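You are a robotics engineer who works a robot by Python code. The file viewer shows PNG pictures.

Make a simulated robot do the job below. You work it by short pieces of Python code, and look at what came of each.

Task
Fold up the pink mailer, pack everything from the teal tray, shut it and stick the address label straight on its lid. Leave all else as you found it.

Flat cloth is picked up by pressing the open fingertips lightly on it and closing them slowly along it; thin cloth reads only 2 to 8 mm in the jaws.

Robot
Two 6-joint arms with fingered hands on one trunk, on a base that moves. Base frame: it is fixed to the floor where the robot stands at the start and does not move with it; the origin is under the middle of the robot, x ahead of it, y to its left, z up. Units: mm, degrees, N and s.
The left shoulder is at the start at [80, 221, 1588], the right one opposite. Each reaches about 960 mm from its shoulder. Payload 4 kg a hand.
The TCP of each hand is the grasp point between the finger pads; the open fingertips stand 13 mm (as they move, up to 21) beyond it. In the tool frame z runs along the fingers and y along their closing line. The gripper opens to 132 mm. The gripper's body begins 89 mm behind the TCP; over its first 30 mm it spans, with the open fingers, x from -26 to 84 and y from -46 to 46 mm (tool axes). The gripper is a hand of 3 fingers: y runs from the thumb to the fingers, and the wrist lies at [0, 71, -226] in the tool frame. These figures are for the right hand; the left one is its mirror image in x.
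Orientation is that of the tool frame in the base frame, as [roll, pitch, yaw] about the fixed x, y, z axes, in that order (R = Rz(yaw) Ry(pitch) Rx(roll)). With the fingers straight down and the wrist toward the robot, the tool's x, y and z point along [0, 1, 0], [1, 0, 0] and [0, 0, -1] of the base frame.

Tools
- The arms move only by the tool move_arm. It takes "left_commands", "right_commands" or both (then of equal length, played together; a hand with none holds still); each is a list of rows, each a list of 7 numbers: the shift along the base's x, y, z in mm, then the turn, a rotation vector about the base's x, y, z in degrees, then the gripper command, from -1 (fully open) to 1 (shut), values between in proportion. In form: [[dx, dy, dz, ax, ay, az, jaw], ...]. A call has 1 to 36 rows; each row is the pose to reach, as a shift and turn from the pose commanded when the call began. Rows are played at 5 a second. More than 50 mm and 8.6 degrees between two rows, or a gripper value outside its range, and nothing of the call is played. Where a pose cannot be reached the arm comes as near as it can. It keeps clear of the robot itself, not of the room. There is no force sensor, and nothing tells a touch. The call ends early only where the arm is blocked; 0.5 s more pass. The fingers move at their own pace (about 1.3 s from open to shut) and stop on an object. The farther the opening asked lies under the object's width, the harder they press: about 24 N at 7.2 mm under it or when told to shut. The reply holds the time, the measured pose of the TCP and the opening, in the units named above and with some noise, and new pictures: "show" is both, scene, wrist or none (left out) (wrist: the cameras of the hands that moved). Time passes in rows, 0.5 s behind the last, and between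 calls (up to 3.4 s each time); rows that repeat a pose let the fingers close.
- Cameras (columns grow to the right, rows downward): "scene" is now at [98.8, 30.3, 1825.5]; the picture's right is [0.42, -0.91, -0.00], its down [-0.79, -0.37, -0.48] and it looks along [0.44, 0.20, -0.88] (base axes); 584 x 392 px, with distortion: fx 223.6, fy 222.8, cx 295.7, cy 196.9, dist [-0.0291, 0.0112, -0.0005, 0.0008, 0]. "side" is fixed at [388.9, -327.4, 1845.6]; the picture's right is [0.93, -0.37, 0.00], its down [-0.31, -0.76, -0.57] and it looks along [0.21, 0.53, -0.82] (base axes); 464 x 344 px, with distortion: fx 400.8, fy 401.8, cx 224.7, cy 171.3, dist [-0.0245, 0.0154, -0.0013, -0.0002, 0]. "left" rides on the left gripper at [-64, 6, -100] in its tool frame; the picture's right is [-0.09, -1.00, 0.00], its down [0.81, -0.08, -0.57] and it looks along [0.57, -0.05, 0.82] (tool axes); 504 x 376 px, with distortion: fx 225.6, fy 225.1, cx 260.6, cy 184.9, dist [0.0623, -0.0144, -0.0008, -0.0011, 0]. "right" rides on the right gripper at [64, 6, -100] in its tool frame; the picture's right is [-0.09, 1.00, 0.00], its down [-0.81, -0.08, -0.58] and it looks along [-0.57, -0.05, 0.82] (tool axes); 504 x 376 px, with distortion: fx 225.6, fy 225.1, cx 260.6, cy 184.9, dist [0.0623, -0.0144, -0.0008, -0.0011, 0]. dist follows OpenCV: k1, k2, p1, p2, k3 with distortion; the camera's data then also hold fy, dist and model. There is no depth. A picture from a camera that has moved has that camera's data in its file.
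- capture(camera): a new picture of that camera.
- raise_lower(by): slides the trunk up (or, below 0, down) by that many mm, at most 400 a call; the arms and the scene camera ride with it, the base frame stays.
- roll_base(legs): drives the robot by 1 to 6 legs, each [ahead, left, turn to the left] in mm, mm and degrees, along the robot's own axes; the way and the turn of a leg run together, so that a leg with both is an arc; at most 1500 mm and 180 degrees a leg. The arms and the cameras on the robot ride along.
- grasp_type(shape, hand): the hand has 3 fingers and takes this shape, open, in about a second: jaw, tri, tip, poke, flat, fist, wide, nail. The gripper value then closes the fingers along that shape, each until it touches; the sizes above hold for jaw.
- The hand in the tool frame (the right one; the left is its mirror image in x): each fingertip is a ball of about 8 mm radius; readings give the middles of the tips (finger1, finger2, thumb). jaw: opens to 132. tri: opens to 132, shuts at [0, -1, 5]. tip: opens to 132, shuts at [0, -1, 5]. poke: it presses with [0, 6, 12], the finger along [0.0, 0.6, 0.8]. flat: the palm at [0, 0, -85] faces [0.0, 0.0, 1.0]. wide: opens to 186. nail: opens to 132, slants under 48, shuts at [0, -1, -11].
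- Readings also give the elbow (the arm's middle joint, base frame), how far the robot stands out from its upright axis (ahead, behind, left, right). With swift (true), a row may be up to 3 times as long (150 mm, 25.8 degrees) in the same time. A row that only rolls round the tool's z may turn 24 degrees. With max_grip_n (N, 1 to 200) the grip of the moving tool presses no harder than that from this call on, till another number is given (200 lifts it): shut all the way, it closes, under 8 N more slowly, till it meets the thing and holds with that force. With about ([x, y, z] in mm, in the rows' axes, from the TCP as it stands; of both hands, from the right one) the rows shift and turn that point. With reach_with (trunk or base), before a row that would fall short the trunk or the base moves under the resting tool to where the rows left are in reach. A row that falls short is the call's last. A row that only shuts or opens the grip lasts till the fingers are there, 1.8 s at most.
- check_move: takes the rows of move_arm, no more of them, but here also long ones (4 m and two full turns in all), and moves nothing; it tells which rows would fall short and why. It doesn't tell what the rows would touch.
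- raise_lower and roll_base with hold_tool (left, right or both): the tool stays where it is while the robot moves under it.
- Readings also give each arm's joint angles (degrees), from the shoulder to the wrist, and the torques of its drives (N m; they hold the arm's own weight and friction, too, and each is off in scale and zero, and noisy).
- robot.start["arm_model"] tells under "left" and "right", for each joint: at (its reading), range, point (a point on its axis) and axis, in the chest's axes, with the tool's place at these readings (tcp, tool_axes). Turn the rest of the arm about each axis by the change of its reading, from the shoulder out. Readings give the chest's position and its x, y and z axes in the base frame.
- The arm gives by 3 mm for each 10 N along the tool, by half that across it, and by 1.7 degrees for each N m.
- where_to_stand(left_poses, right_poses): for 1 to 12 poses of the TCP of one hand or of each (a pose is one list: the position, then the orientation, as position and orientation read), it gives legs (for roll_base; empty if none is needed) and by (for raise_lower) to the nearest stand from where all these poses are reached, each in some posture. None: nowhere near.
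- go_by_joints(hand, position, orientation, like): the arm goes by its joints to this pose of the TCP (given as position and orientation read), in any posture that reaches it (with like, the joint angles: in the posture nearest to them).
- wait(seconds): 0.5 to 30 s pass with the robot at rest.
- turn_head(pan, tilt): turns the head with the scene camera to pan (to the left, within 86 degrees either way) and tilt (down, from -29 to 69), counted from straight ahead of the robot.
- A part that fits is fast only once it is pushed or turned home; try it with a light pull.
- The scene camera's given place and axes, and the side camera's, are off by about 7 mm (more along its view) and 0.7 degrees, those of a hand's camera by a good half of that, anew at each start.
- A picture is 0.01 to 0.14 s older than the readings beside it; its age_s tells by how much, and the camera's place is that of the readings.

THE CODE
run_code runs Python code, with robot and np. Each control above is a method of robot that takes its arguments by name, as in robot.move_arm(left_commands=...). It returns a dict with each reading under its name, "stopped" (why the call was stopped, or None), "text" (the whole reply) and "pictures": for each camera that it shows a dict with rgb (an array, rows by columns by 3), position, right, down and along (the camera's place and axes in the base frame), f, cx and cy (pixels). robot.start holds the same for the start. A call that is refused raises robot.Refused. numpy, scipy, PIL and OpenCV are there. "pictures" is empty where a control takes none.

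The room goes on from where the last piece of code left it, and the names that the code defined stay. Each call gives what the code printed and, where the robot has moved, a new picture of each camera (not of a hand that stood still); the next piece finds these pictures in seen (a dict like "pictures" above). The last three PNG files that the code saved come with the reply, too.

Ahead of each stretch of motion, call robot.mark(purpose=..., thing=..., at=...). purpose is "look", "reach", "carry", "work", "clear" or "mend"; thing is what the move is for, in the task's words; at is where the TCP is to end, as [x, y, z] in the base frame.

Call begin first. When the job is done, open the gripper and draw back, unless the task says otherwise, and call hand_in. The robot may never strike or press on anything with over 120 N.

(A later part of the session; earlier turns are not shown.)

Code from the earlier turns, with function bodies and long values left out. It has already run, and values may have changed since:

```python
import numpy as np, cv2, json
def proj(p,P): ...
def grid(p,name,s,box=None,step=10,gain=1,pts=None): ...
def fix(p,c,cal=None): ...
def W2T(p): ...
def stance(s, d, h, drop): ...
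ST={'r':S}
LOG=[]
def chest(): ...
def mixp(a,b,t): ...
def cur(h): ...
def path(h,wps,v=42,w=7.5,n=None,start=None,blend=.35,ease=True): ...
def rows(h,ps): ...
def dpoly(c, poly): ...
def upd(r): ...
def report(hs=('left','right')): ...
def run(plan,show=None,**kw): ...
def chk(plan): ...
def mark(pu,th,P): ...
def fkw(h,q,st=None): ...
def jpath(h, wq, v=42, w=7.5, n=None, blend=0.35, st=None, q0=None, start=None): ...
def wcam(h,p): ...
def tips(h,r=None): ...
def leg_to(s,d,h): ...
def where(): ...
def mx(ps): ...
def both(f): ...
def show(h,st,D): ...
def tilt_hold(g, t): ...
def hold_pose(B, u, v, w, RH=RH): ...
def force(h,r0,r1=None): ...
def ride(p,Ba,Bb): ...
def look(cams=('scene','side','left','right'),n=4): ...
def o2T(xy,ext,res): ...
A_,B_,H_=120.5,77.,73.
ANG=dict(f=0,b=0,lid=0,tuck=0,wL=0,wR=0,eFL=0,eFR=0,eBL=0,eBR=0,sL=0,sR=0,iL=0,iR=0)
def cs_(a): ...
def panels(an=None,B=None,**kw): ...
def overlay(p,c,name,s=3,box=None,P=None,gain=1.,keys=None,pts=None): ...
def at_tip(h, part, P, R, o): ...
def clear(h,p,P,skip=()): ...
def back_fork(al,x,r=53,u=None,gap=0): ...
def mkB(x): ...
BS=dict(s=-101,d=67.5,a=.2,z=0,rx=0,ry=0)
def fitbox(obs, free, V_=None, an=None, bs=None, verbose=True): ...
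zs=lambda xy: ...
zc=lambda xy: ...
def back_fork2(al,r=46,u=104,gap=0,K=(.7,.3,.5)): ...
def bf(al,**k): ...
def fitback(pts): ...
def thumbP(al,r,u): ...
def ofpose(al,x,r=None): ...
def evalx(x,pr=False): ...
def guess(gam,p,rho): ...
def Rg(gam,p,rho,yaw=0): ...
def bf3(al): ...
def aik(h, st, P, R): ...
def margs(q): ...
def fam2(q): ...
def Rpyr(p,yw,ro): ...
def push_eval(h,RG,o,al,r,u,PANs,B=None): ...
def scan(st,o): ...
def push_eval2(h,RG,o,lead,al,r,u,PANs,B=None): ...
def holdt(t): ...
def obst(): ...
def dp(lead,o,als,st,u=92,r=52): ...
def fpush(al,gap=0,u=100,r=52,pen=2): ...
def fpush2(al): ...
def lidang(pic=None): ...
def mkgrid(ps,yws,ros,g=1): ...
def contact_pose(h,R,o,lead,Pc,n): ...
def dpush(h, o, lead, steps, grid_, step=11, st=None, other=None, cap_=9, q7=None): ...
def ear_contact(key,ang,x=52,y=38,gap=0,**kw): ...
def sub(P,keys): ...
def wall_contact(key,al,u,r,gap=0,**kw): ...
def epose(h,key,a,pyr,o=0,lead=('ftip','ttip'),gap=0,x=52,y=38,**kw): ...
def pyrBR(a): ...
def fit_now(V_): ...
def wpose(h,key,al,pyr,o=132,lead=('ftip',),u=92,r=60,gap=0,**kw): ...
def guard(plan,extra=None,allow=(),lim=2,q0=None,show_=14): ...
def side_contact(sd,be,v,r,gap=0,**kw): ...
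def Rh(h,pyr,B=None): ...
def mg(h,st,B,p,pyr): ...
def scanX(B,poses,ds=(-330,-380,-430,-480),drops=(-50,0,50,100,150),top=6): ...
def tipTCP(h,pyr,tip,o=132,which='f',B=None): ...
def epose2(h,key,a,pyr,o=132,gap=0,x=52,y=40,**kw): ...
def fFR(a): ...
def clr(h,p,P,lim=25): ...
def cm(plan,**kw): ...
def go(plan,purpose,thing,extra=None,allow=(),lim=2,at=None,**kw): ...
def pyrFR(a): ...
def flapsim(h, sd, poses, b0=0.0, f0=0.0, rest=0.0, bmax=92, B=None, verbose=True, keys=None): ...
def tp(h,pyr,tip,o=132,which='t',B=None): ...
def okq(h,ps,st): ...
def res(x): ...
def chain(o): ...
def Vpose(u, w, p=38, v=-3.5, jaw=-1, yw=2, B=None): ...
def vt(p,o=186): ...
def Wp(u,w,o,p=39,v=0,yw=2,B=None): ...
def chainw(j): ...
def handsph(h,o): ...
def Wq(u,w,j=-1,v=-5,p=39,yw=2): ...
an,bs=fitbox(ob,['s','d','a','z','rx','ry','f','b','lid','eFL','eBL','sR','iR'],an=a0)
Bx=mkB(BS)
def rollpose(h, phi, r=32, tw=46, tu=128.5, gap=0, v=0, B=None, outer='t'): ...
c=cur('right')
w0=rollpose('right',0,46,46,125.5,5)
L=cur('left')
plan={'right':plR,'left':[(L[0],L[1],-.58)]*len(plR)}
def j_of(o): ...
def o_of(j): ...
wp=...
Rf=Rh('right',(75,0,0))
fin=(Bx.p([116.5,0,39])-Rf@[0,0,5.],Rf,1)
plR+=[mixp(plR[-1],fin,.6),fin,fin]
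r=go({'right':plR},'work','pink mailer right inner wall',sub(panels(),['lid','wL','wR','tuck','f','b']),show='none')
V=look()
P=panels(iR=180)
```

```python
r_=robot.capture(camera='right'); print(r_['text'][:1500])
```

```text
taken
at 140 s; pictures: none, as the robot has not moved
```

```python
V=look(('left','right','scene'),6)
grid(V['right'],'a.png',4,(170,0,400,340),20,1.4)
grid(V['left'],'b.png',12,(225,165,295,255),10,1.6)
q=fix(V['left'],'left'); print(proj(q,Bx.p(np.array([[113,0,3],[100,0,3],[113,0,6]]))).round(1))
ob=[('right','tR',1,(281,317)),('right','tR',(0,1),(240,20)),('right','tR',(2,3),(271,20)),('right','sR',(0,1),(208,20)),('right','sR',(0,1),(233,160))]
```

```text
[[259.9 179.1]
 [260.1 178.3]
 [259.8 181. ]]
at 140 s; pictures: a.png, b.png
```

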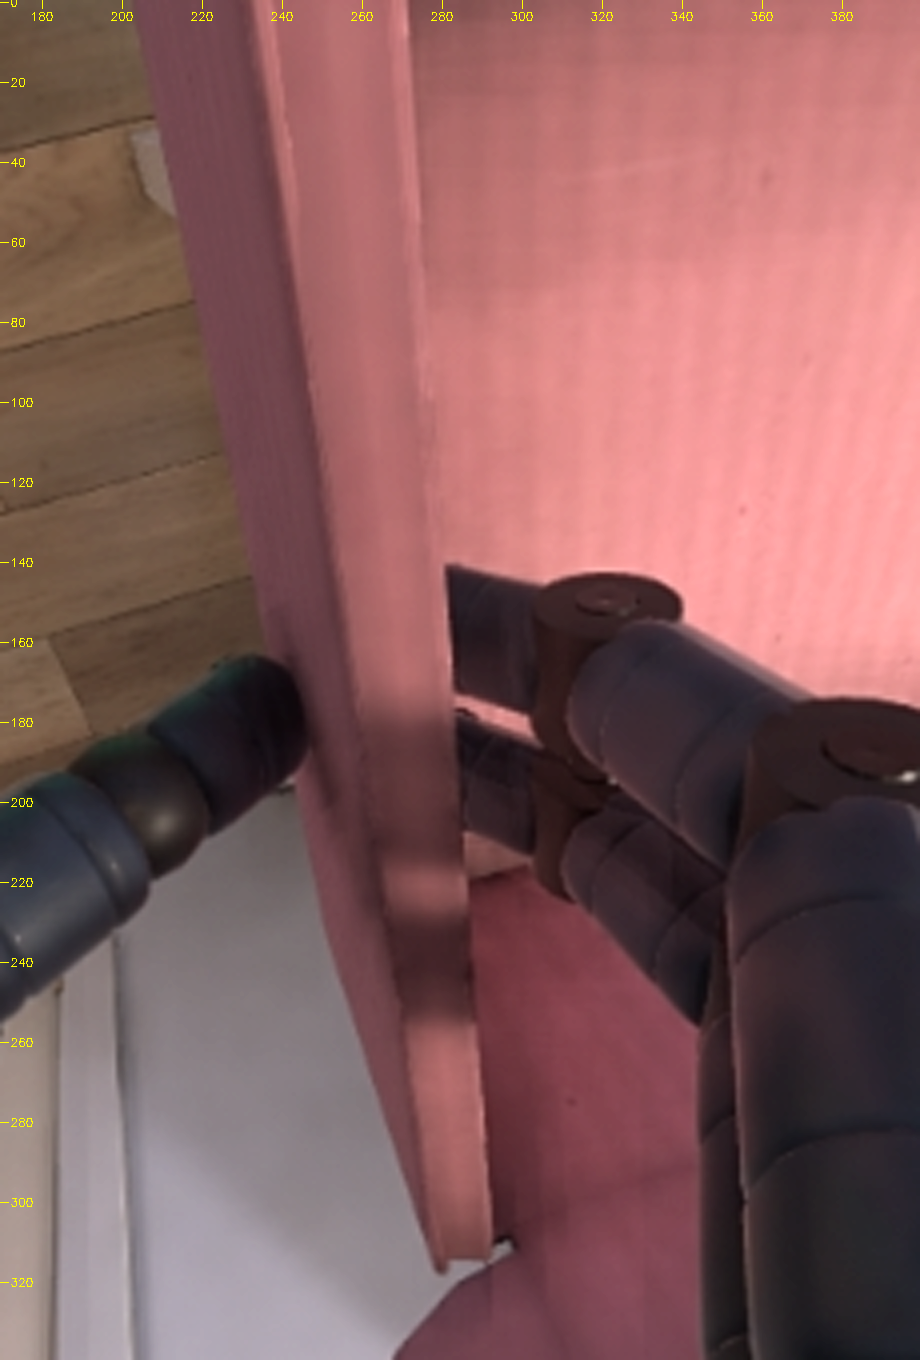

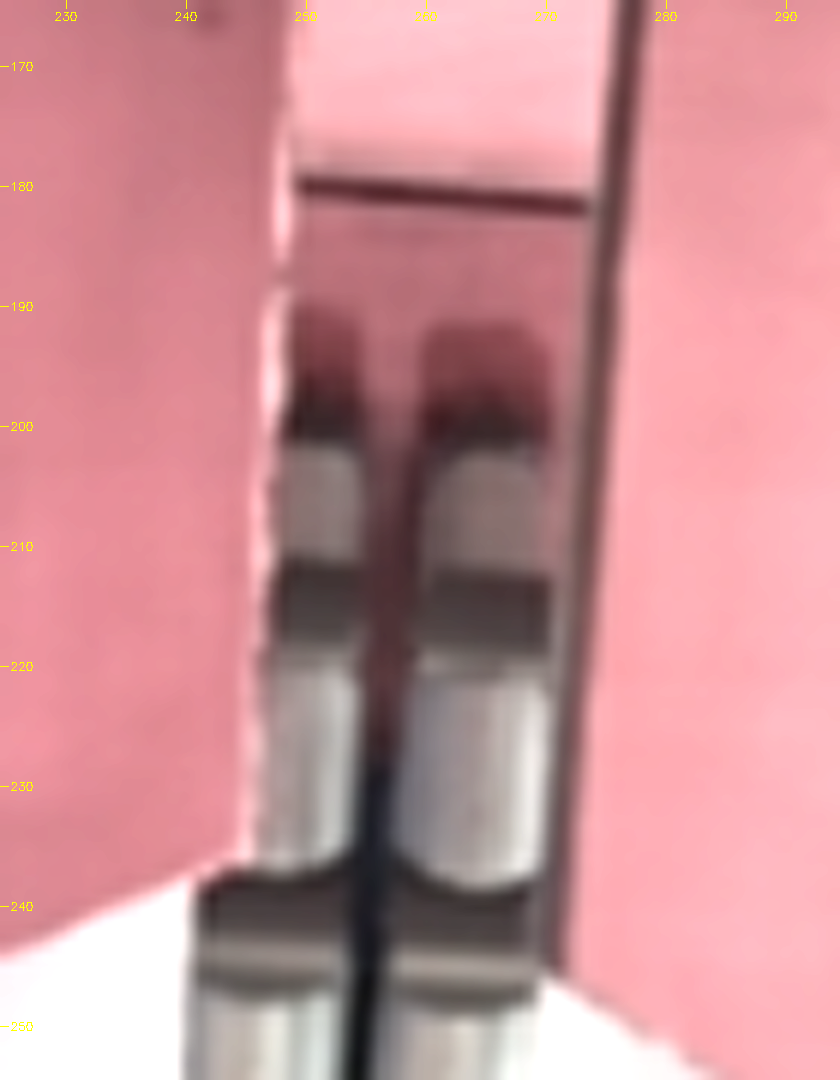

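```python
Rf=Rh('right',(77,0,0)); fin2=(Bx.p([115.5,0,36])-Rf@[0,0,5.],Rf,1)
c=cur('right')
r=go({'right':[c,mixp(c,fin2,.5),fin2,fin2]},'work','pink mailer right inner wall',sub(panels(),['lid','wL','wR','f','b']),show='none',max_grip_n=50)
def extra_lines(r): return [l for l in r['text'].split('\n') if not l.startswith(('left_','right_','chest','head','robot','stands','trunk','left joints','right joints'))]
print(extra_lines(r))
V=look(('left','right','side'),6); print(r['right_fingertips'],Bx.inv(tips('left')).round(1),Bx.inv(tips('right')).round(1))
grid(V['right'],'a.png',3,(170,0,400,340),20,1.4)
grid(V['left'],'b.png',9,(225,165,295,255),10,1.6)
```

```text
right 4 rows, margin [ 89.  67.  57. 142.  10. 114.] end [ -18.    2.   88.  -22. -105.  -57.] | 
   hand-hand 197@2
right T [ 28.7  56.6 861.7] err [ 0.8 -1.9  1. ] rot 0.3 open 14.5 q [ -18.    1.   90.  -23. -106.  -57.]
['t: 141.1']
[[11.4, 9.5, 2.9], [-12.2, 9.7, 2.9], [0.7, -10.8, 0.7]] [[-122.5  -77.5    9. ]
 [-112.7  -88.8   31.3]
 [-111.7   83.5   21.8]] [[108.7 -11.9  41.2]
 [108.6  11.7  41.3]
 [129.   -1.3  38.8]]
at 141 s; pictures: scene, right, left, side, a.png, b.png
```

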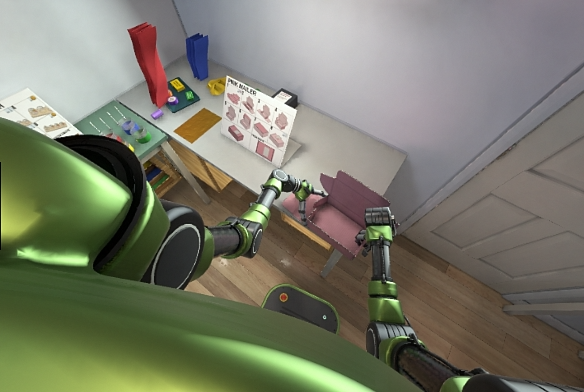

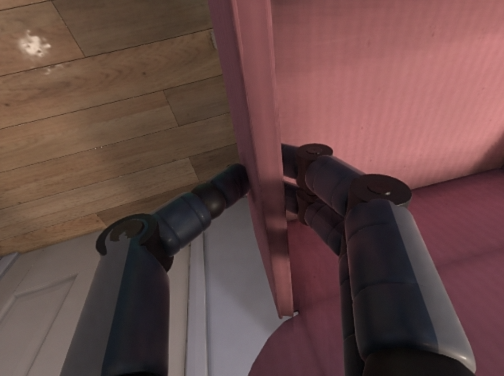

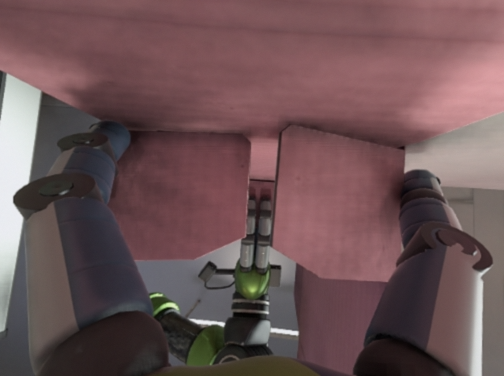

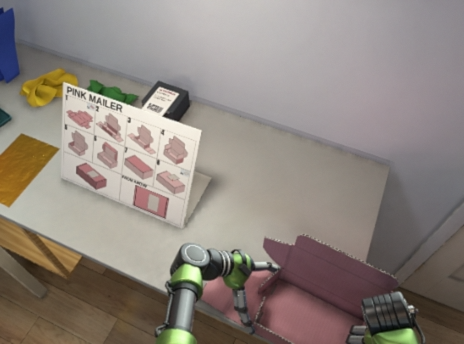

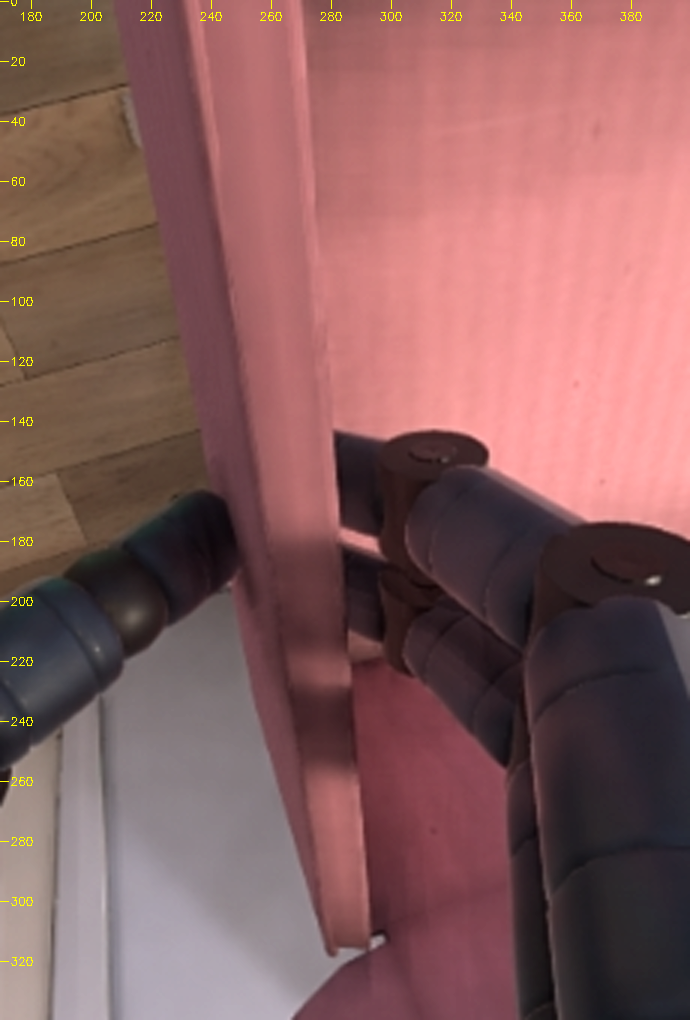

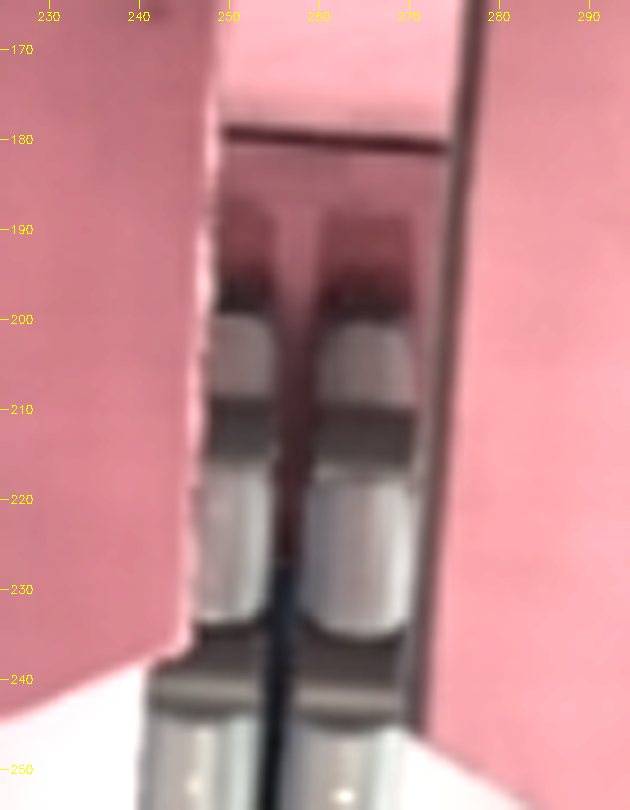

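```python
print(where() if callable(where) else '')
cL,cR=cur('left'),cur('right')
def rideB(p,B0,B1): D=B1.R@B0.R.T; return (B1.p(B0.inv(p[0])),D@p[1],p[2])
def mgp(h,st,p):
    q,ok=aik(h,st,p[0][None],p[1][None]); return (int(margs(q)[0]) if ok[0] else -99),q[0].round().astype(int).tolist()
for s_,d_,a_ in((-135,82,10),(-135,72,6),(-135,62,3),(-135,92,14),(-170,72,6)):
    B2=mkB(dict(s=s_,d=d_,a=a_)); print((s_,d_,a_),'overhang at r=60: %.0f'%-W2T(B2.p([-180,-76,0]))[1],'L',mgp('left',chest(),rideB(cL,Bx,B2)),'R',mgp('right',chest(),rideB(cR,Bx,B2)))
def second(B):
    Rk=Rh('right',(90,0,0),B)
    return [('right',(B.p([-105,0,80]),Rk)),('right',(B.p([-59,0,16]),Rk)),('right',(B.p([117,0,40]),Rh('right',(70,0,0),B))),
     ('left',tipTCP('left',(0,-50,180),[-182,-60,-12],132,'f',B)),('left',tipTCP('left',(0,-10,180),[-135,-30,50],132,'f',B)),('left',rollpose('left',0,34,46,129,0,-25,B,'f')[:2]),('left',rollpose('left',174,32,38,123,-3,-25,B,'f')[:2])]
B2=mkB(dict(s=-135,d=82,a=10)); PS=second(B2); print([mgp(h,chest(),p) for h,p in PS])
out=[]
for s in np.arange(-450,51,40):
    for d in(-330,-380,-430,-480):
        for hd in(-20,-10,0,11,20,30):
            for dr in(0,40,80,120):
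                st=stance(s,d,hd,dr); m=[mgp(h,st,p)[0] for h,p in PS]; out.append((min(m),int(s),d,hd,dr,m))
out.sort(reverse=True); print(*out[:6],sep='\n'); print(*[o for o in out if o[4]==80][:6],sep='\n')
```

```text
stand [  -0.9 -399.6] head 11.4 chest z 1508.4
None
(-135, 82, 10) overhang at r=60: 24 L (26, [16, 5, 64, 69, -57, 145]) R (17, [-21, 11, 77, -25, -98, -69])
(-135, 72, 6) overhang at r=60: 22 L (29, [17, 7, 62, 68, -60, 143]) R (14, [-22, 8, 80, -24, -100, -65])
(-135, 62, 3) overhang at r=60: 23 L (30, [17, 8, 60, 68, -63, 141]) R (12, [-23, 6, 83, -24, -103, -61])
(-135, 92, 14) overhang at r=60: 25 L (24, [16, 3, 67, 69, -53, 148]) R (20, [-20, 13, 73, -26, -95, -73])
(-170, 72, 6) overhang at r=60: 22 L (31, [21, 10, 57, 68, -64, 140]) R (14, [-25, 12, 76, -24, -101, -61])
[(-99, [-45, 47, 22, -27, -100, -41]), (-99, [-42, 46, 12, -28, -89, -38]), (20, [-17, 9, 79, -19, -94, -72]), (-99, [38, 14, 12, 119, -121, 30]), (-99, [26, 27, 12, 107, -130, 51]), (-99, [23, 27, 12, 104, -135, 54]), (19, [10, 6, 77, 57, -95, 78])]
(12, -410, -380, -20, 120, [13, 25, 34, 15, 12, 17, 47])
(11, -370, -380, -20, 120, [11, 22, 32, 15, 18, 13, 44])
(11, -410, -380, -10, 120, [11, 23, 32, 15, 12, 16, 49])
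(11, -410, -430, -20, 120, [17, 28, 39, 11, 16, 13, 53])
(11, -450, -430, -20, 120, [19, 31, 42, 13, 11, 15, 49])
(8, -330, -380, -20, 120, [9, 20, 30, 15, 22, 8, 41])
(3, -370, -330, -10, 80, [10, 23, 35, 3, 13, 5, 52])
(2, -330, -330, -10, 80, [8, 20, 33, 3, 19, 2, 48])
(0, -330, -380, -20, 80, [14, 26, 37, 6, 16, 0, 49])
(-1, -290, -330, -10, 80, [5, 17, 31, 3, 13, -1, 46])
(-1, -370, -330, -20, 80, [13, 25, 36, -1, 14, 6, 47])
(-1, -410, -330, -20, 80, [15, 28, 38, -1, 6, 10, 49])
at 141 s; pictures: none, as the robot has not moved
```

```python
BS0=dict(BS); tgt=dict(s=-137,d=82,a=10)
def Bt(t,dz=0): return mkB({**{k:BS0[k]+(tgt[k]-BS0[k])*t for k in tgt},'z':dz})
ts=[.08,.25,.45,.65,.83,.95,1]; dz=[1,1.5,1.5,1.5,1.5,1,0]
plan={'right':[rideB(cR,Bx,Bt(t,z)) for t,z in zip(ts,dz)],'left':[rideB(cL,Bx,Bt(t,z)) for t,z in zip(ts,dz)]}
r=go(plan,'carry','pink mailer',None,show='none')
BS.update(tgt); Bx=mkB(BS)
c=cur('right'); r0=r
dn_=[(c[0]-[0,0,z],c[1],1) for z in(4,8,12,15,15)]
r=go({'right':dn_},'work','pink mailer right inner wall',None,show='none'); print(extra_lines(r0),extra_lines(r),force('right',r0)[0].round(1))
V=look(('left','right','side','scene'),6); print(r['right_fingertips'],Bx.inv(tips('left')).round(1),Bx.inv(tips('right')).round(1))
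grid(V['right'],'a.png',3,(170,0,400,340),20,1.4)
grid(V['left'],'b.png',9,(225,165,295,255),10,1.6)
ANG.update(iR=180); overlay(V['side'],'side','c.png',4,(180,170,464,344))
```

```text
left 7 rows, margin [90. 71. 50. 96. 52. 27.] end [ 17.   5.  64.  68. -57. 145.] | table/flink 9@0, table/ftip 6@0, table/ttip 14@6, tablefront/flink 9@0, tablefront/ftip 6@0
right 7 rows, margin [ 86.  68.  59. 139.  10. 103.] end [-21.  11.  77. -25. -98. -69.] | 
   hand-hand 197@1
right T [-21.  102.9 860.9] err [ 1.3 -0.4  0.2] rot 0.3 open 14.5 q [-21.  11.  78. -25. -98. -69.]
left T [-249.6   60.4  841.9] err [-1.4  1.3  1.3] rot 0.4 open 149.4 q [ 17.   5.  65.  68. -58. 146.]
right 5 rows, margin [ 86.  77.  71. 139.  18. 103.] end [-21.  12.  73. -25. -95. -68.] | table/tlink 14@3, table/ttip 11@3
   hand-hand 195@3
right T [-19.3 102.4 856.2] err [ 2.1 -2.  10.5] rot 0.4 open 17.9 q [-21.  11.  76. -25. -97. -69.]
['t: 143.1'] ['t: 144.9'] [ -3.9  -2.1 -24.5]
[[12.1, 11.3, 3.1], [-11.4, 12.0, 2.5], [0.3, -7.8, -0.8]] [[-123.6  -77.7   10.6]
 [-114.4  -89.2   32.7]
 [-112.3   83.4   23.1]] [[107.7 -12.4  35.9]
 [107.3  11.1  36.7]
 [127.2  -0.7  35.4]]
at 145 s; pictures: scene, right, left, side, a.png, b.png, c.png
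```

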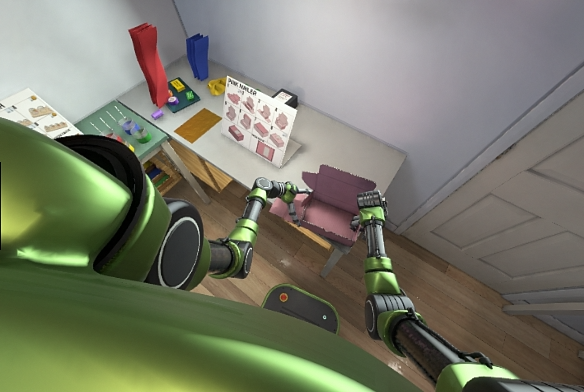

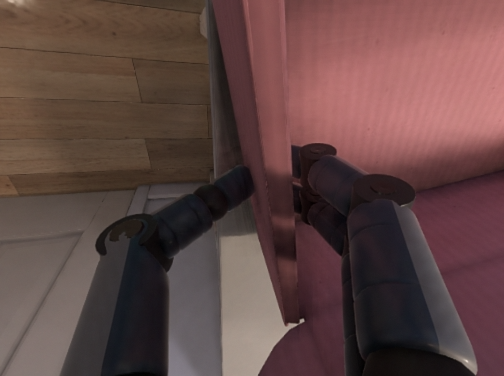

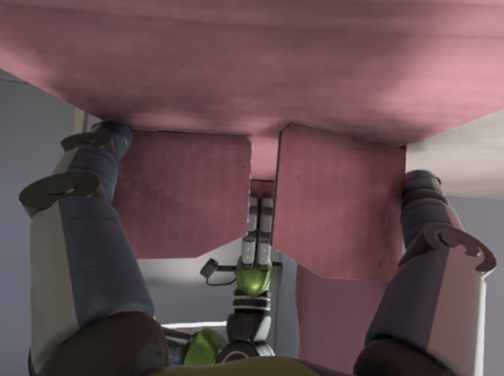

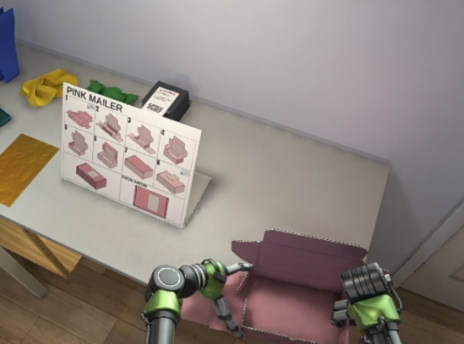

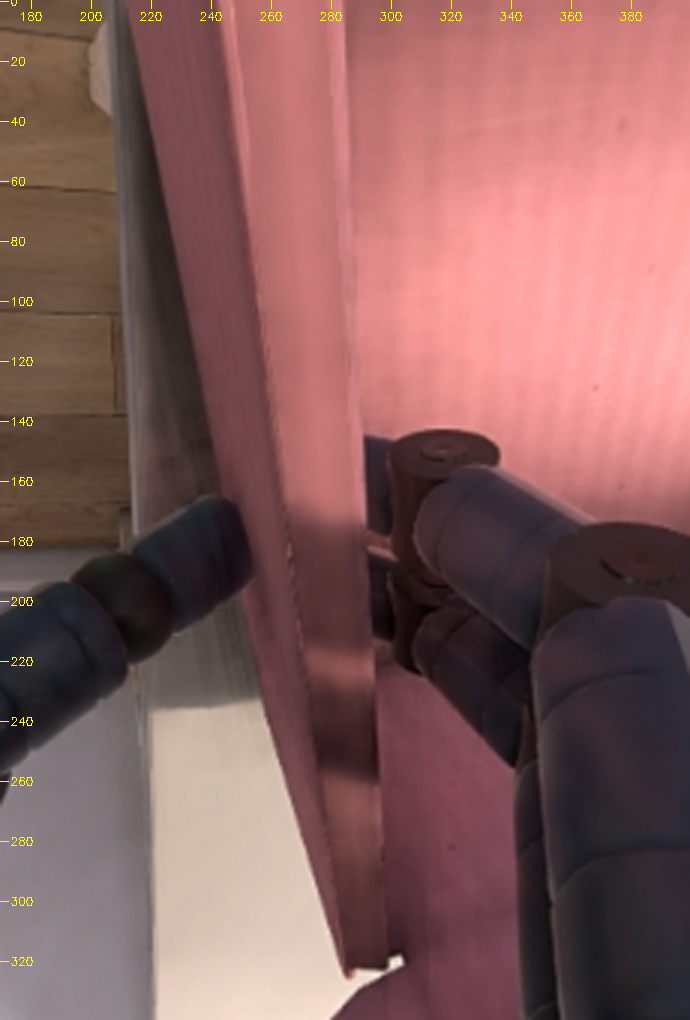

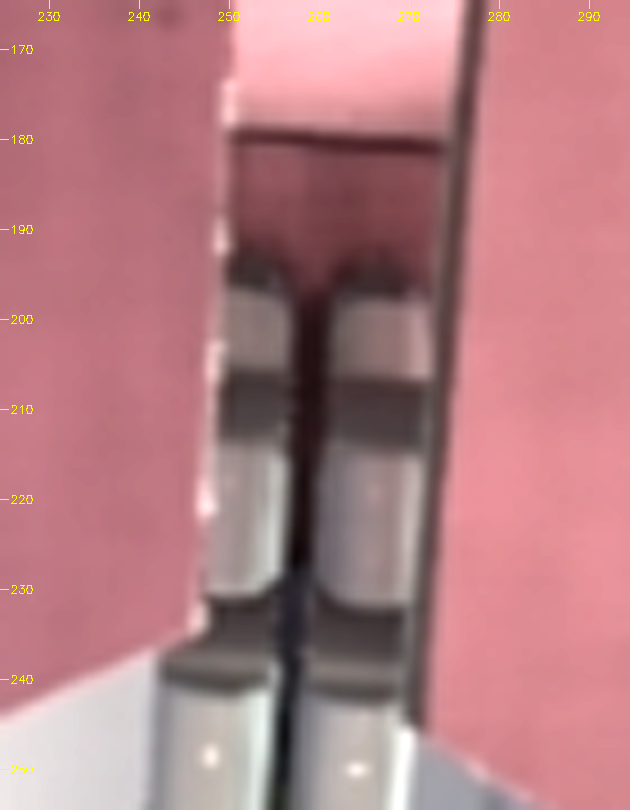

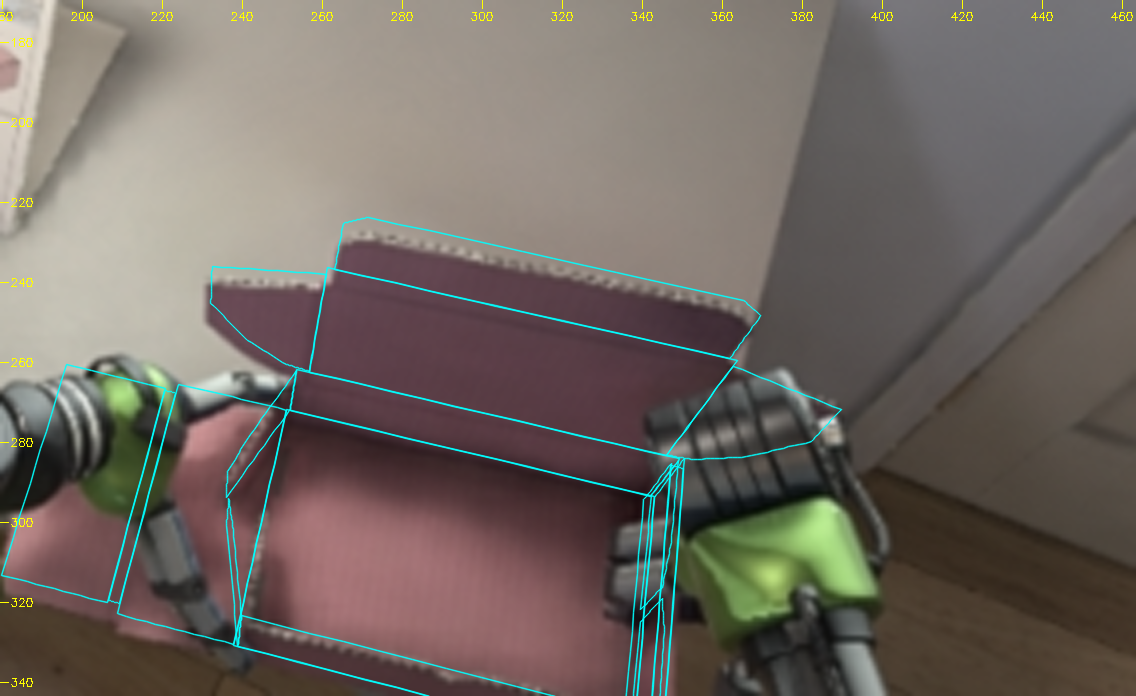

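```python
print(r['text']); print([k for k in r.keys()])
im=V['left']['rgb'].astype(float).mean(2)
for c_ in(255,260,268): print(c_,im[174:187,c_-2:c_+3].mean(1).round())
print(len(LOG) if 'LOG' in globals() else None)
try:
    for x in LOG[-6:]:
        t=x['text'] if isinstance(x,dict) else str(x); print([l for l in t.split('\n') if 'click' in l.lower() or 'hear' in l.lower()])
except Exception as e: print(e)
```

```text
t: 144.9
left_position: [563.6, -60.5, 841.6]
left_orientation: [-179.8, -50.7, -39.1]
left_opening: 145.4
left_shape: wide
left_fingertips: [[-11.7, 76.4, 3.2], [11.6, 87.4, -3.3], [0.6, -85.1, -1.1]]
left_joint angles: [17.1, 5.1, 0.0, 64.8, 67.7, -57.8, 145.5]
left_joint torques: [-2.42, 7.6, 0.49, 5.65, 1.76, -1.47, 0.29]
left_elbow: [290.1, -299.8, 1135.6]
right_position: [753.2, -199.2, 856.2]
right_orientation: [167.1, 0.2, -126.8]
right_opening: 17.9
right_shape: jaw
right_fingertips: [[12.1, 11.3, 3.1], [-11.4, 12.0, 2.5], [0.3, -7.8, -0.8]]
right_joint angles: [-20.6, 10.8, 0.0, 76.4, -25.2, -97.3, -68.8]
right_joint torques: [-6.39, 7.01, 1.82, 0.05, 2.16, 1.82, 0.65]
right_elbow: [653.3, -518.1, 1145.6]
right joints allow a turn about the tool's z of: [60.0, -90.0]
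trunk travel left (down, up): [-760.0, 80.0]
robot x, y, heading: [401.8, -558.1, 54.9]
stands out: [598.0, 290.0, 396.0, 313.0]
chest position: [399.4, -560.9, 1507.1]
chest axes: [[0.5746, 0.8185, 0.0006], [-0.8185, 0.5746, -0.0002], [-0.0005, -0.0004, 1.0]]
head pan, tilt: [24.9, 61.0]
['stopped', 'text', 't', 'left_position', 'left_orientation', 'left_opening', 'left_shape', 'left_fingertips', 'left_joint angles', 'left_joint torques', 'left_elbow', 'right_position', 'right_orientation', 'right_opening', 'right_shape', 'right_fingertips', 'right_joint angles', 'right_joint torques', 'right_elbow', "right joints allow a turn about the tool's z of", 'trunk travel left (down, up)', 'robot x, y, heading', 'stands out', 'chest position', 'chest axes', 'head pan, tilt', 'pictures']
255 [127. 121. 114. 108.  98.  60.  39.  64.  67.  68.  68.  67.  64.]
260 [128. 122. 115. 111. 104.  73.  36.  44.  57.  60.  60.  59.  56.]
268 [123. 118. 110. 102.  96.  85.  45.  32.  54.  60.  61.  60.  58.]
48
[]
[]
[]
[]
[]
[]
at 145 s; pictures: none, as the robot has not moved
```

```python
VP=dict(V)
c=cur('right'); up1=(c[0]+[0,0,11],c[1],1); up2=(c[0]+[0,0,12]+Bx.R@[1.5,0,0],c[1],j_of(34))
r=go({'right':[up1,up2,up2]},'work','pink mailer right inner wall',None,show='none'); print(extra_lines(r))
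V=look(('left','right','side','scene'),6); print(r['right_fingertips'],Bx.inv(tips('right')).round(1))
grid(V['right'],'a.png',3,(170,0,400,340),20,1.4)
grid(V['left'],'b.png',9,(225,165,295,255),10,1.6)
grid(V['side'],'c.png',8,(300,255,410,344),10,1.5)
im=V['left']['rgb'].astype(float).mean(2)
for c_ in(255,260,268): print(c_,im[174:187,c_-2:c_+3].mean(1).round())
```

```text
right 3 rows, margin [ 86.  78.  72. 139.  18. 103.] end [-21.  12.  75. -25. -97. -69.] | 
   hand-hand 192@1
right T [-20.8 102.2 857.1] err [-0.3 -0.2 -0.6] rot 0.4 open 44.2 q [-21.  10.  77. -25. -98. -69.]
['t: 146.9']
[[11.8, 29.7, 5.8], [-11.9, 31.8, 5.3], [0.5, -31.0, 3.5]] [[ 87.7 -12.   38.4]
 [ 85.8  11.7  39.2]
 [147.4  -1.   26.9]]
255 [126. 113.  98.  87.  76.  49.  28.  32.  37.  39.  44.  67. 102.]
260 [131. 120. 105.  96.  91.  67.  34.  23.  27.  30.  34.  57.  84.]
268 [127. 117. 102.  87.  80.  71.  42.  28.  34.  38.  40.  42.  64.]
at 147 s; pictures: scene, right, side, a.png, b.png, c.png
```

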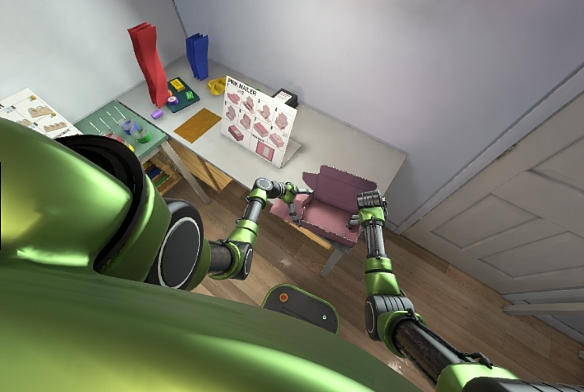

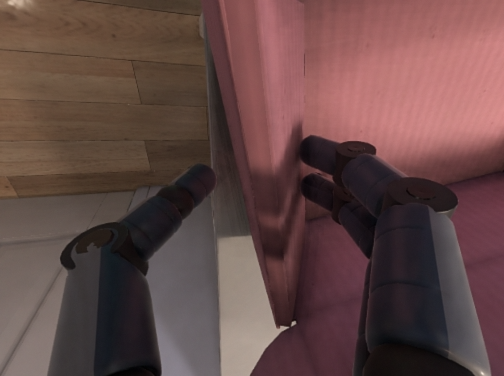

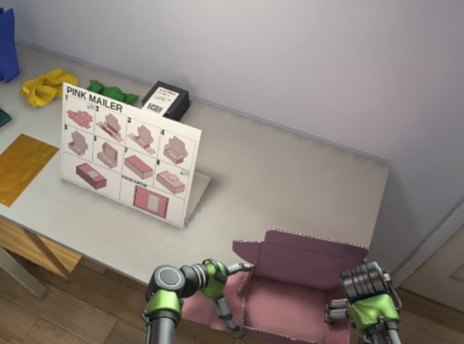

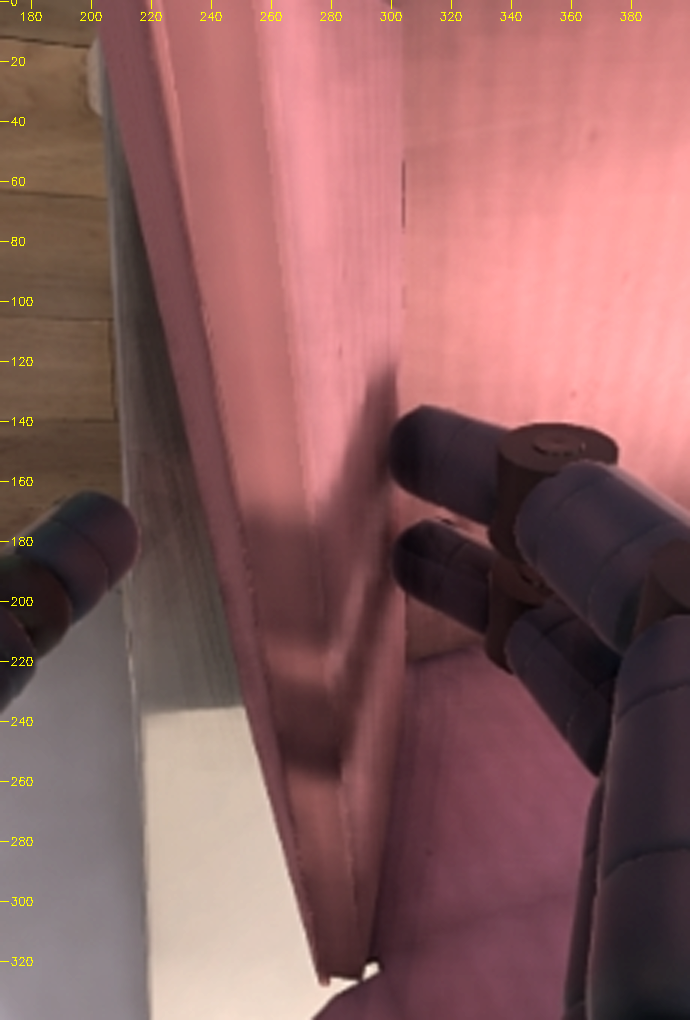

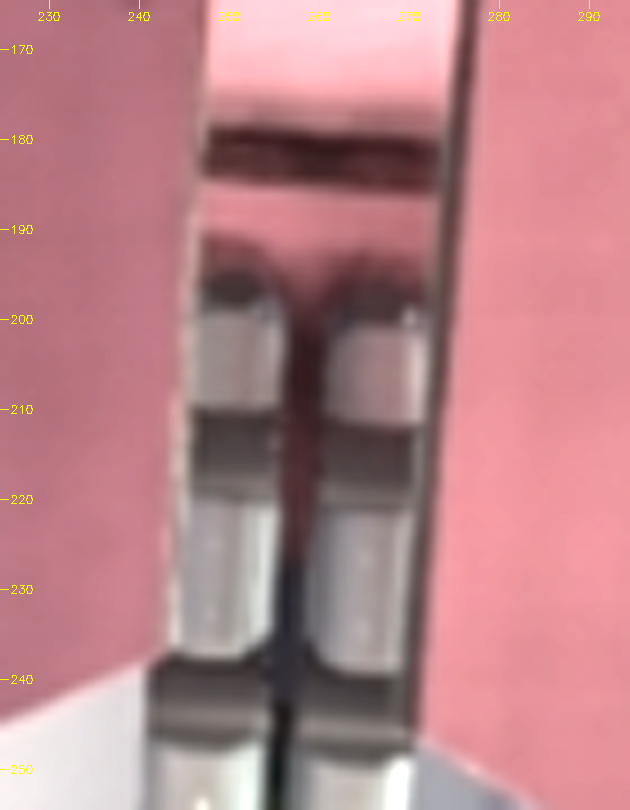

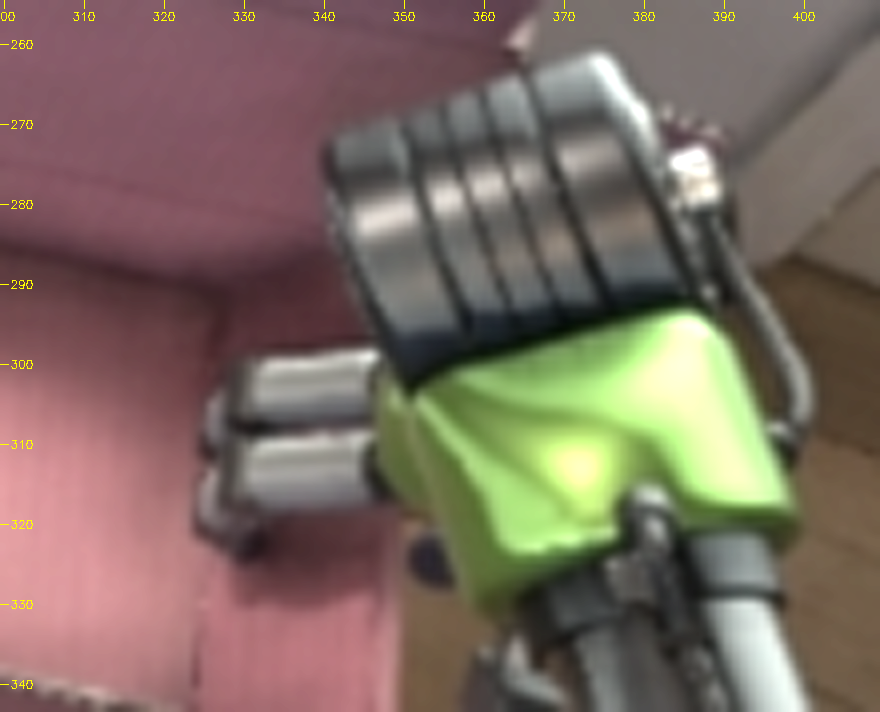

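```python
def j_of(o): return float(np.clip(1-o/66,-1,1))
def o_of(j): return 66*(1-j)
def hp(h,pyr,tip,j=1,B=None):
    B=B or Bx; R=Rh(h,pyr,B); return (B.p(tip)-R@np.array([0,0,5.]),R,j)
ANG.update(f=90,b=92,eFL=76,eBL=70,iR=180)
pinR=hp('right',(63,0,0),[117,4,40])
cL=cur('left'); o1=(cL[0]-Bx.R@[6,0,0],cL[1],-1); o2=(cL[0]+Bx.R@[-42,-3,8],cL[1],-.9)
o3=hp('left',(46,0,112),[-150,-25,112],.2); o4=hp('left',(55,0,160),[-20,-48,135],1); o5=hp('left',(58,0,180),[95,-50,112],1); o6=hp('left',(58,0,180),[113.5,-50,93],1)
plL=[o1]+path('left',[o2+(.4,),o3+(.5,),o4+(.5,),o5+(.5,),o6],v=36,w=8,start=o1)
plR=path('right',[hp('right',(72,0,0),[117,2,38],j_of(8))+(.5,),pinR],n=4)
plan={'left':[cL]*3+plL,'right':plR}
guard(plan,sub(panels(),['lid','wL','wR','tuck','f','b','eFL','eBL','base','tR']),lim=-20); print(cm(plan)[:100])
print([clr('left',p,sub(panels(),['wL','f','b','eFL','eBL']),6) for p in plL[:8]])
```

```text
left 20 rows, margin [84. 62. 53. 91. 34. 26.] end [-17.   2.  83.  73. -74.  91.] | b/tlink -5@0, b/ttip -2@0, base/flink 10@0, base/ftip 7@0, base/ttip 13@0, eBL/tlink -5@0, eBL/ttip 1@0, eFL/flink -3@0, eFL/ftip 3@0, f/flink -3@0, f/ftip 2@0, tR/ftip 11@19, table/ttip 14@0, wL/tlink 11@6, wL/ttip 10@6
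right 20 rows, margin [ 87.  74.  67. 140.  18.  97.] end [-13.   8.  80. -13. -92. -75.] | tR/flink 6@3, tuck/wrist 7@1
   hand-hand 10@19
every row is in reach
left fingertips at the last pose, as now bent (base frame): [[675.0, -187.0, 8
[{}, {}, {}, {}, {}, {}, {}, {}]
at 147 s; pictures: scene, side
```

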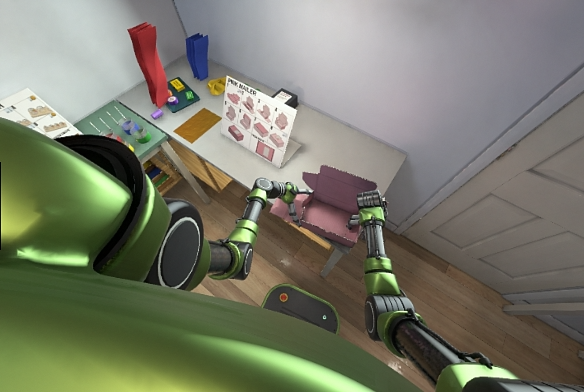

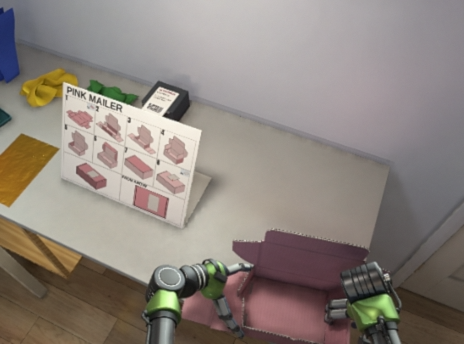

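```python
r=go({'right':plR+[plR[-1]]},'work','pink mailer right inner wall',sub(panels(),['lid','wR','tuck']),show='none',max_grip_n=38); print(r['right_fingertips'],Bx.inv(tips('right')).round(1))
r=go({'left':plL},'reach','pink mailer right wall top',sub(panels(),['lid','wL','wR','tuck']),show='none'); print(extra_lines(r))
V=look(n=6); print(r['left_fingertips'],r['right_fingertips'],Bx.inv(tips('left')).round(1),Bx.inv(tips('right')).round(1))
overlay(V['left'],'left','a.png',2.4,None,None,1.4,keys=['sR','iR','tR','base','f'])
overlay(V['right'],'right','b.png',2,None,None,1.4,keys=['sR','iR','tR'])
overlay(V['side'],'side','c.png',4,(180,170,464,344))
```

```text
right 5 rows, margin [ 87.  74.  67. 140.  18.  97.] end [-13.   8.  80. -13. -92. -75.] | tuck/wrist 7@1
   hand-hand 194@0
right T [-19.1 108.  863.1] err [ 1.8  0.1 -1.2] rot 0.3 open 19.3 q [-13.   8.  81. -13. -92. -75.]
[[13.0, 14.6, 3.1], [-11.8, 15.9, 2.6], [0.3, -7.3, -2.2]] [[106.2  -7.8  47.1]
 [105.3  17.   48.1]
 [128.1   4.8  42. ]]
left 17 rows, margin [84. 62. 53. 91. 34. 27.] end [-17.   2.  83.  73. -74.  91.] | wL/tlink 11@3, wL/ttip 10@3
   hand-hand 10@16
left T [-19.5  51.5 919.4] err [-0.6 -0.1  2.4] rot 0.4 open 0.0 q [-17.   2.  85.  72. -74.  91.]
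['t: 152.6']
[[-12.3, 2.3, 3.9], [11.4, 2.7, 4.1], [0.1, -4.0, 1.6]] [[11.6, 14.2, 4.6], [-11.9, 14.9, 4.0], [0.2, -5.9, -0.7]] [[110.5 -38.1  95.1]
 [110.2 -61.8  94.7]
 [114.6 -50.6 100.3]] [[105.5  -7.5  47.1]
 [105.3  16.   47.9]
 [125.9   3.8  42.8]]
at 153 s; pictures: scene, right, left, side, a.png, b.png, c.png
```

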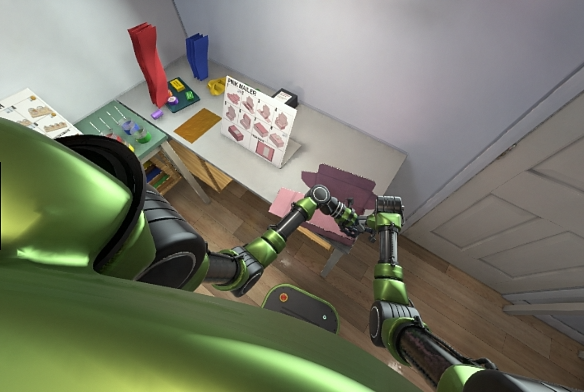

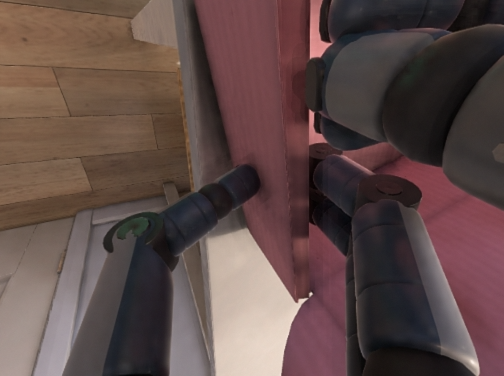

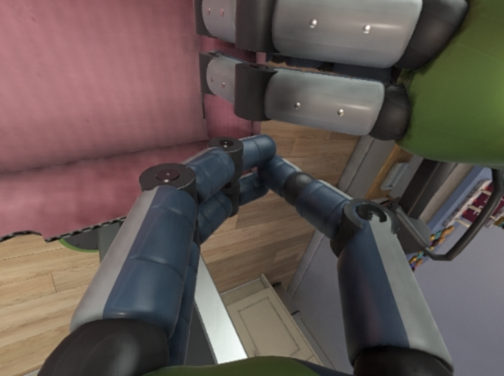

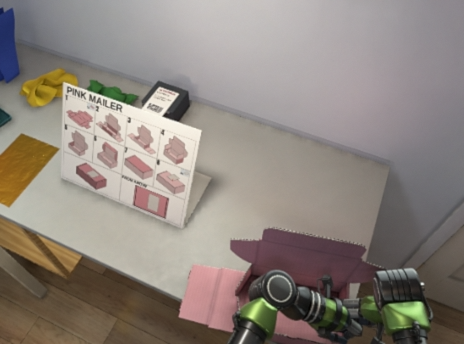

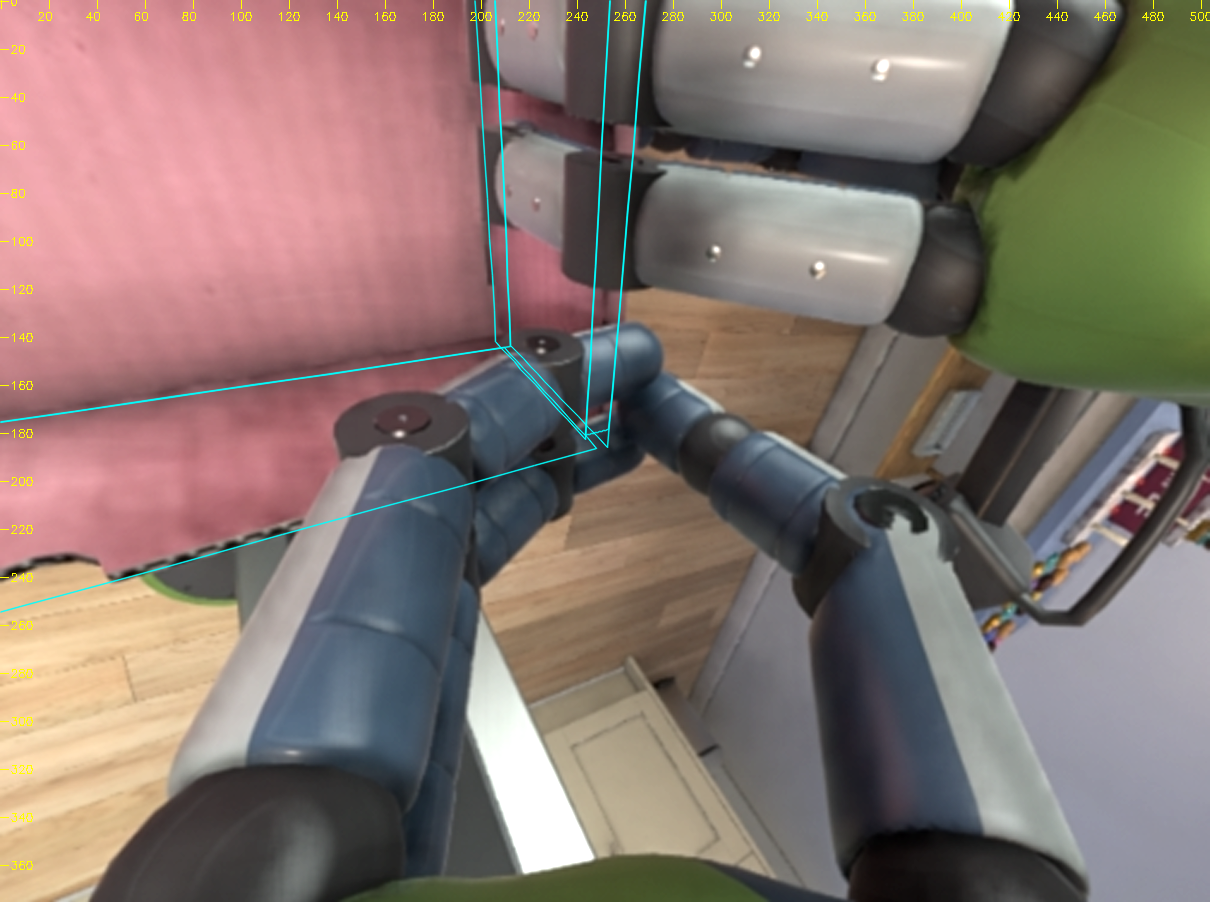

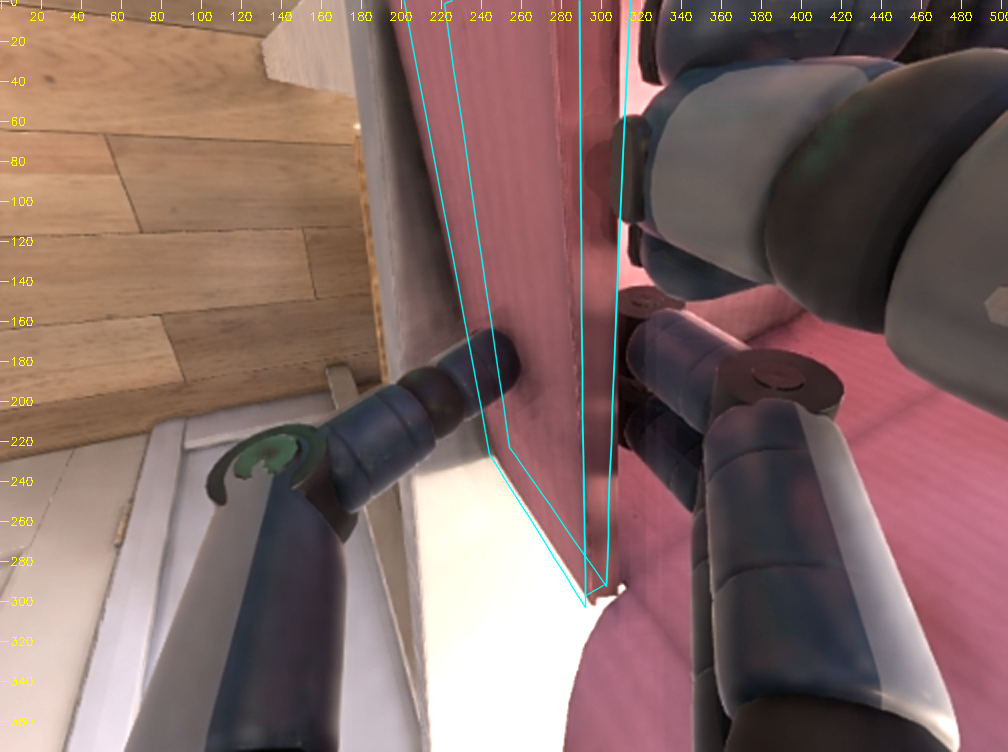

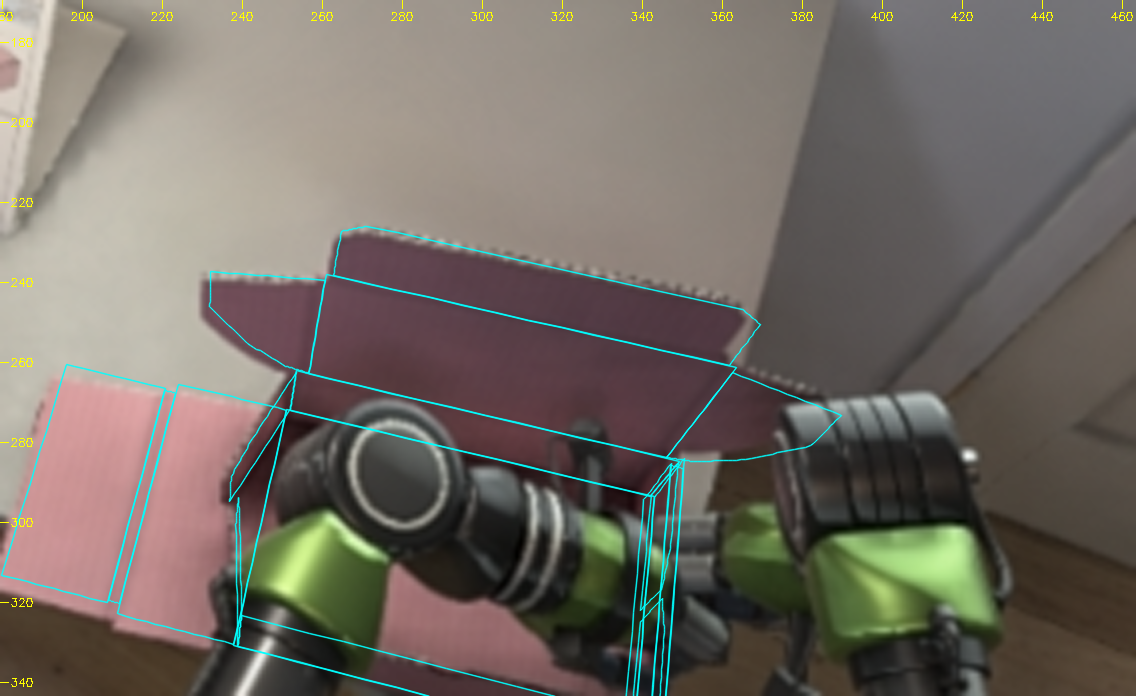

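```python
c=cur('left'); r0=ST['r']
pl=[(c[0]+Bx.R@[4,0,z],c[1],1) for z in(-7,-12,-16,-19,-19)]
r=go({'left':pl},'work','pink mailer right wall top',None,show='none'); print(extra_lines(r),force('left',r0)[0].round(1))
V=look(n=6); print(r['left_fingertips'],r['right_fingertips'],Bx.inv(tips('left')).round(1),Bx.inv(tips('right')).round(1))
grid(V['left'],'a.png',4,(120,0,330,220),20,1.5)
grid(V['right'],'b.png',3,(170,0,420,330),20,1.5)
```

```text
left 5 rows, margin [90. 69. 65. 90. 42. 82.] end [-17.   3.  79.  74. -73.  87.] | 
   hand-hand 7@0
   NOT OK [('hands', (np.float64(7.23129668196637), 0))]
Traceback (most recent call last):
  File "code128", line 3, in <module>
    r=go({'left':pl},'work','pink mailer right wall top',None,show='none'); print(extra_lines(r),force('left',r0)[0].round(1))
  File "code88", line 2, in go
    if not guard(plan,extra,allow,lim): raise RuntimeError('guard')
                                        ^^^^^^^^^^^^^^^^^^^^^^^^^^^
RuntimeError: guard
at 153 s; pictures: none, as the robot has not moved
```

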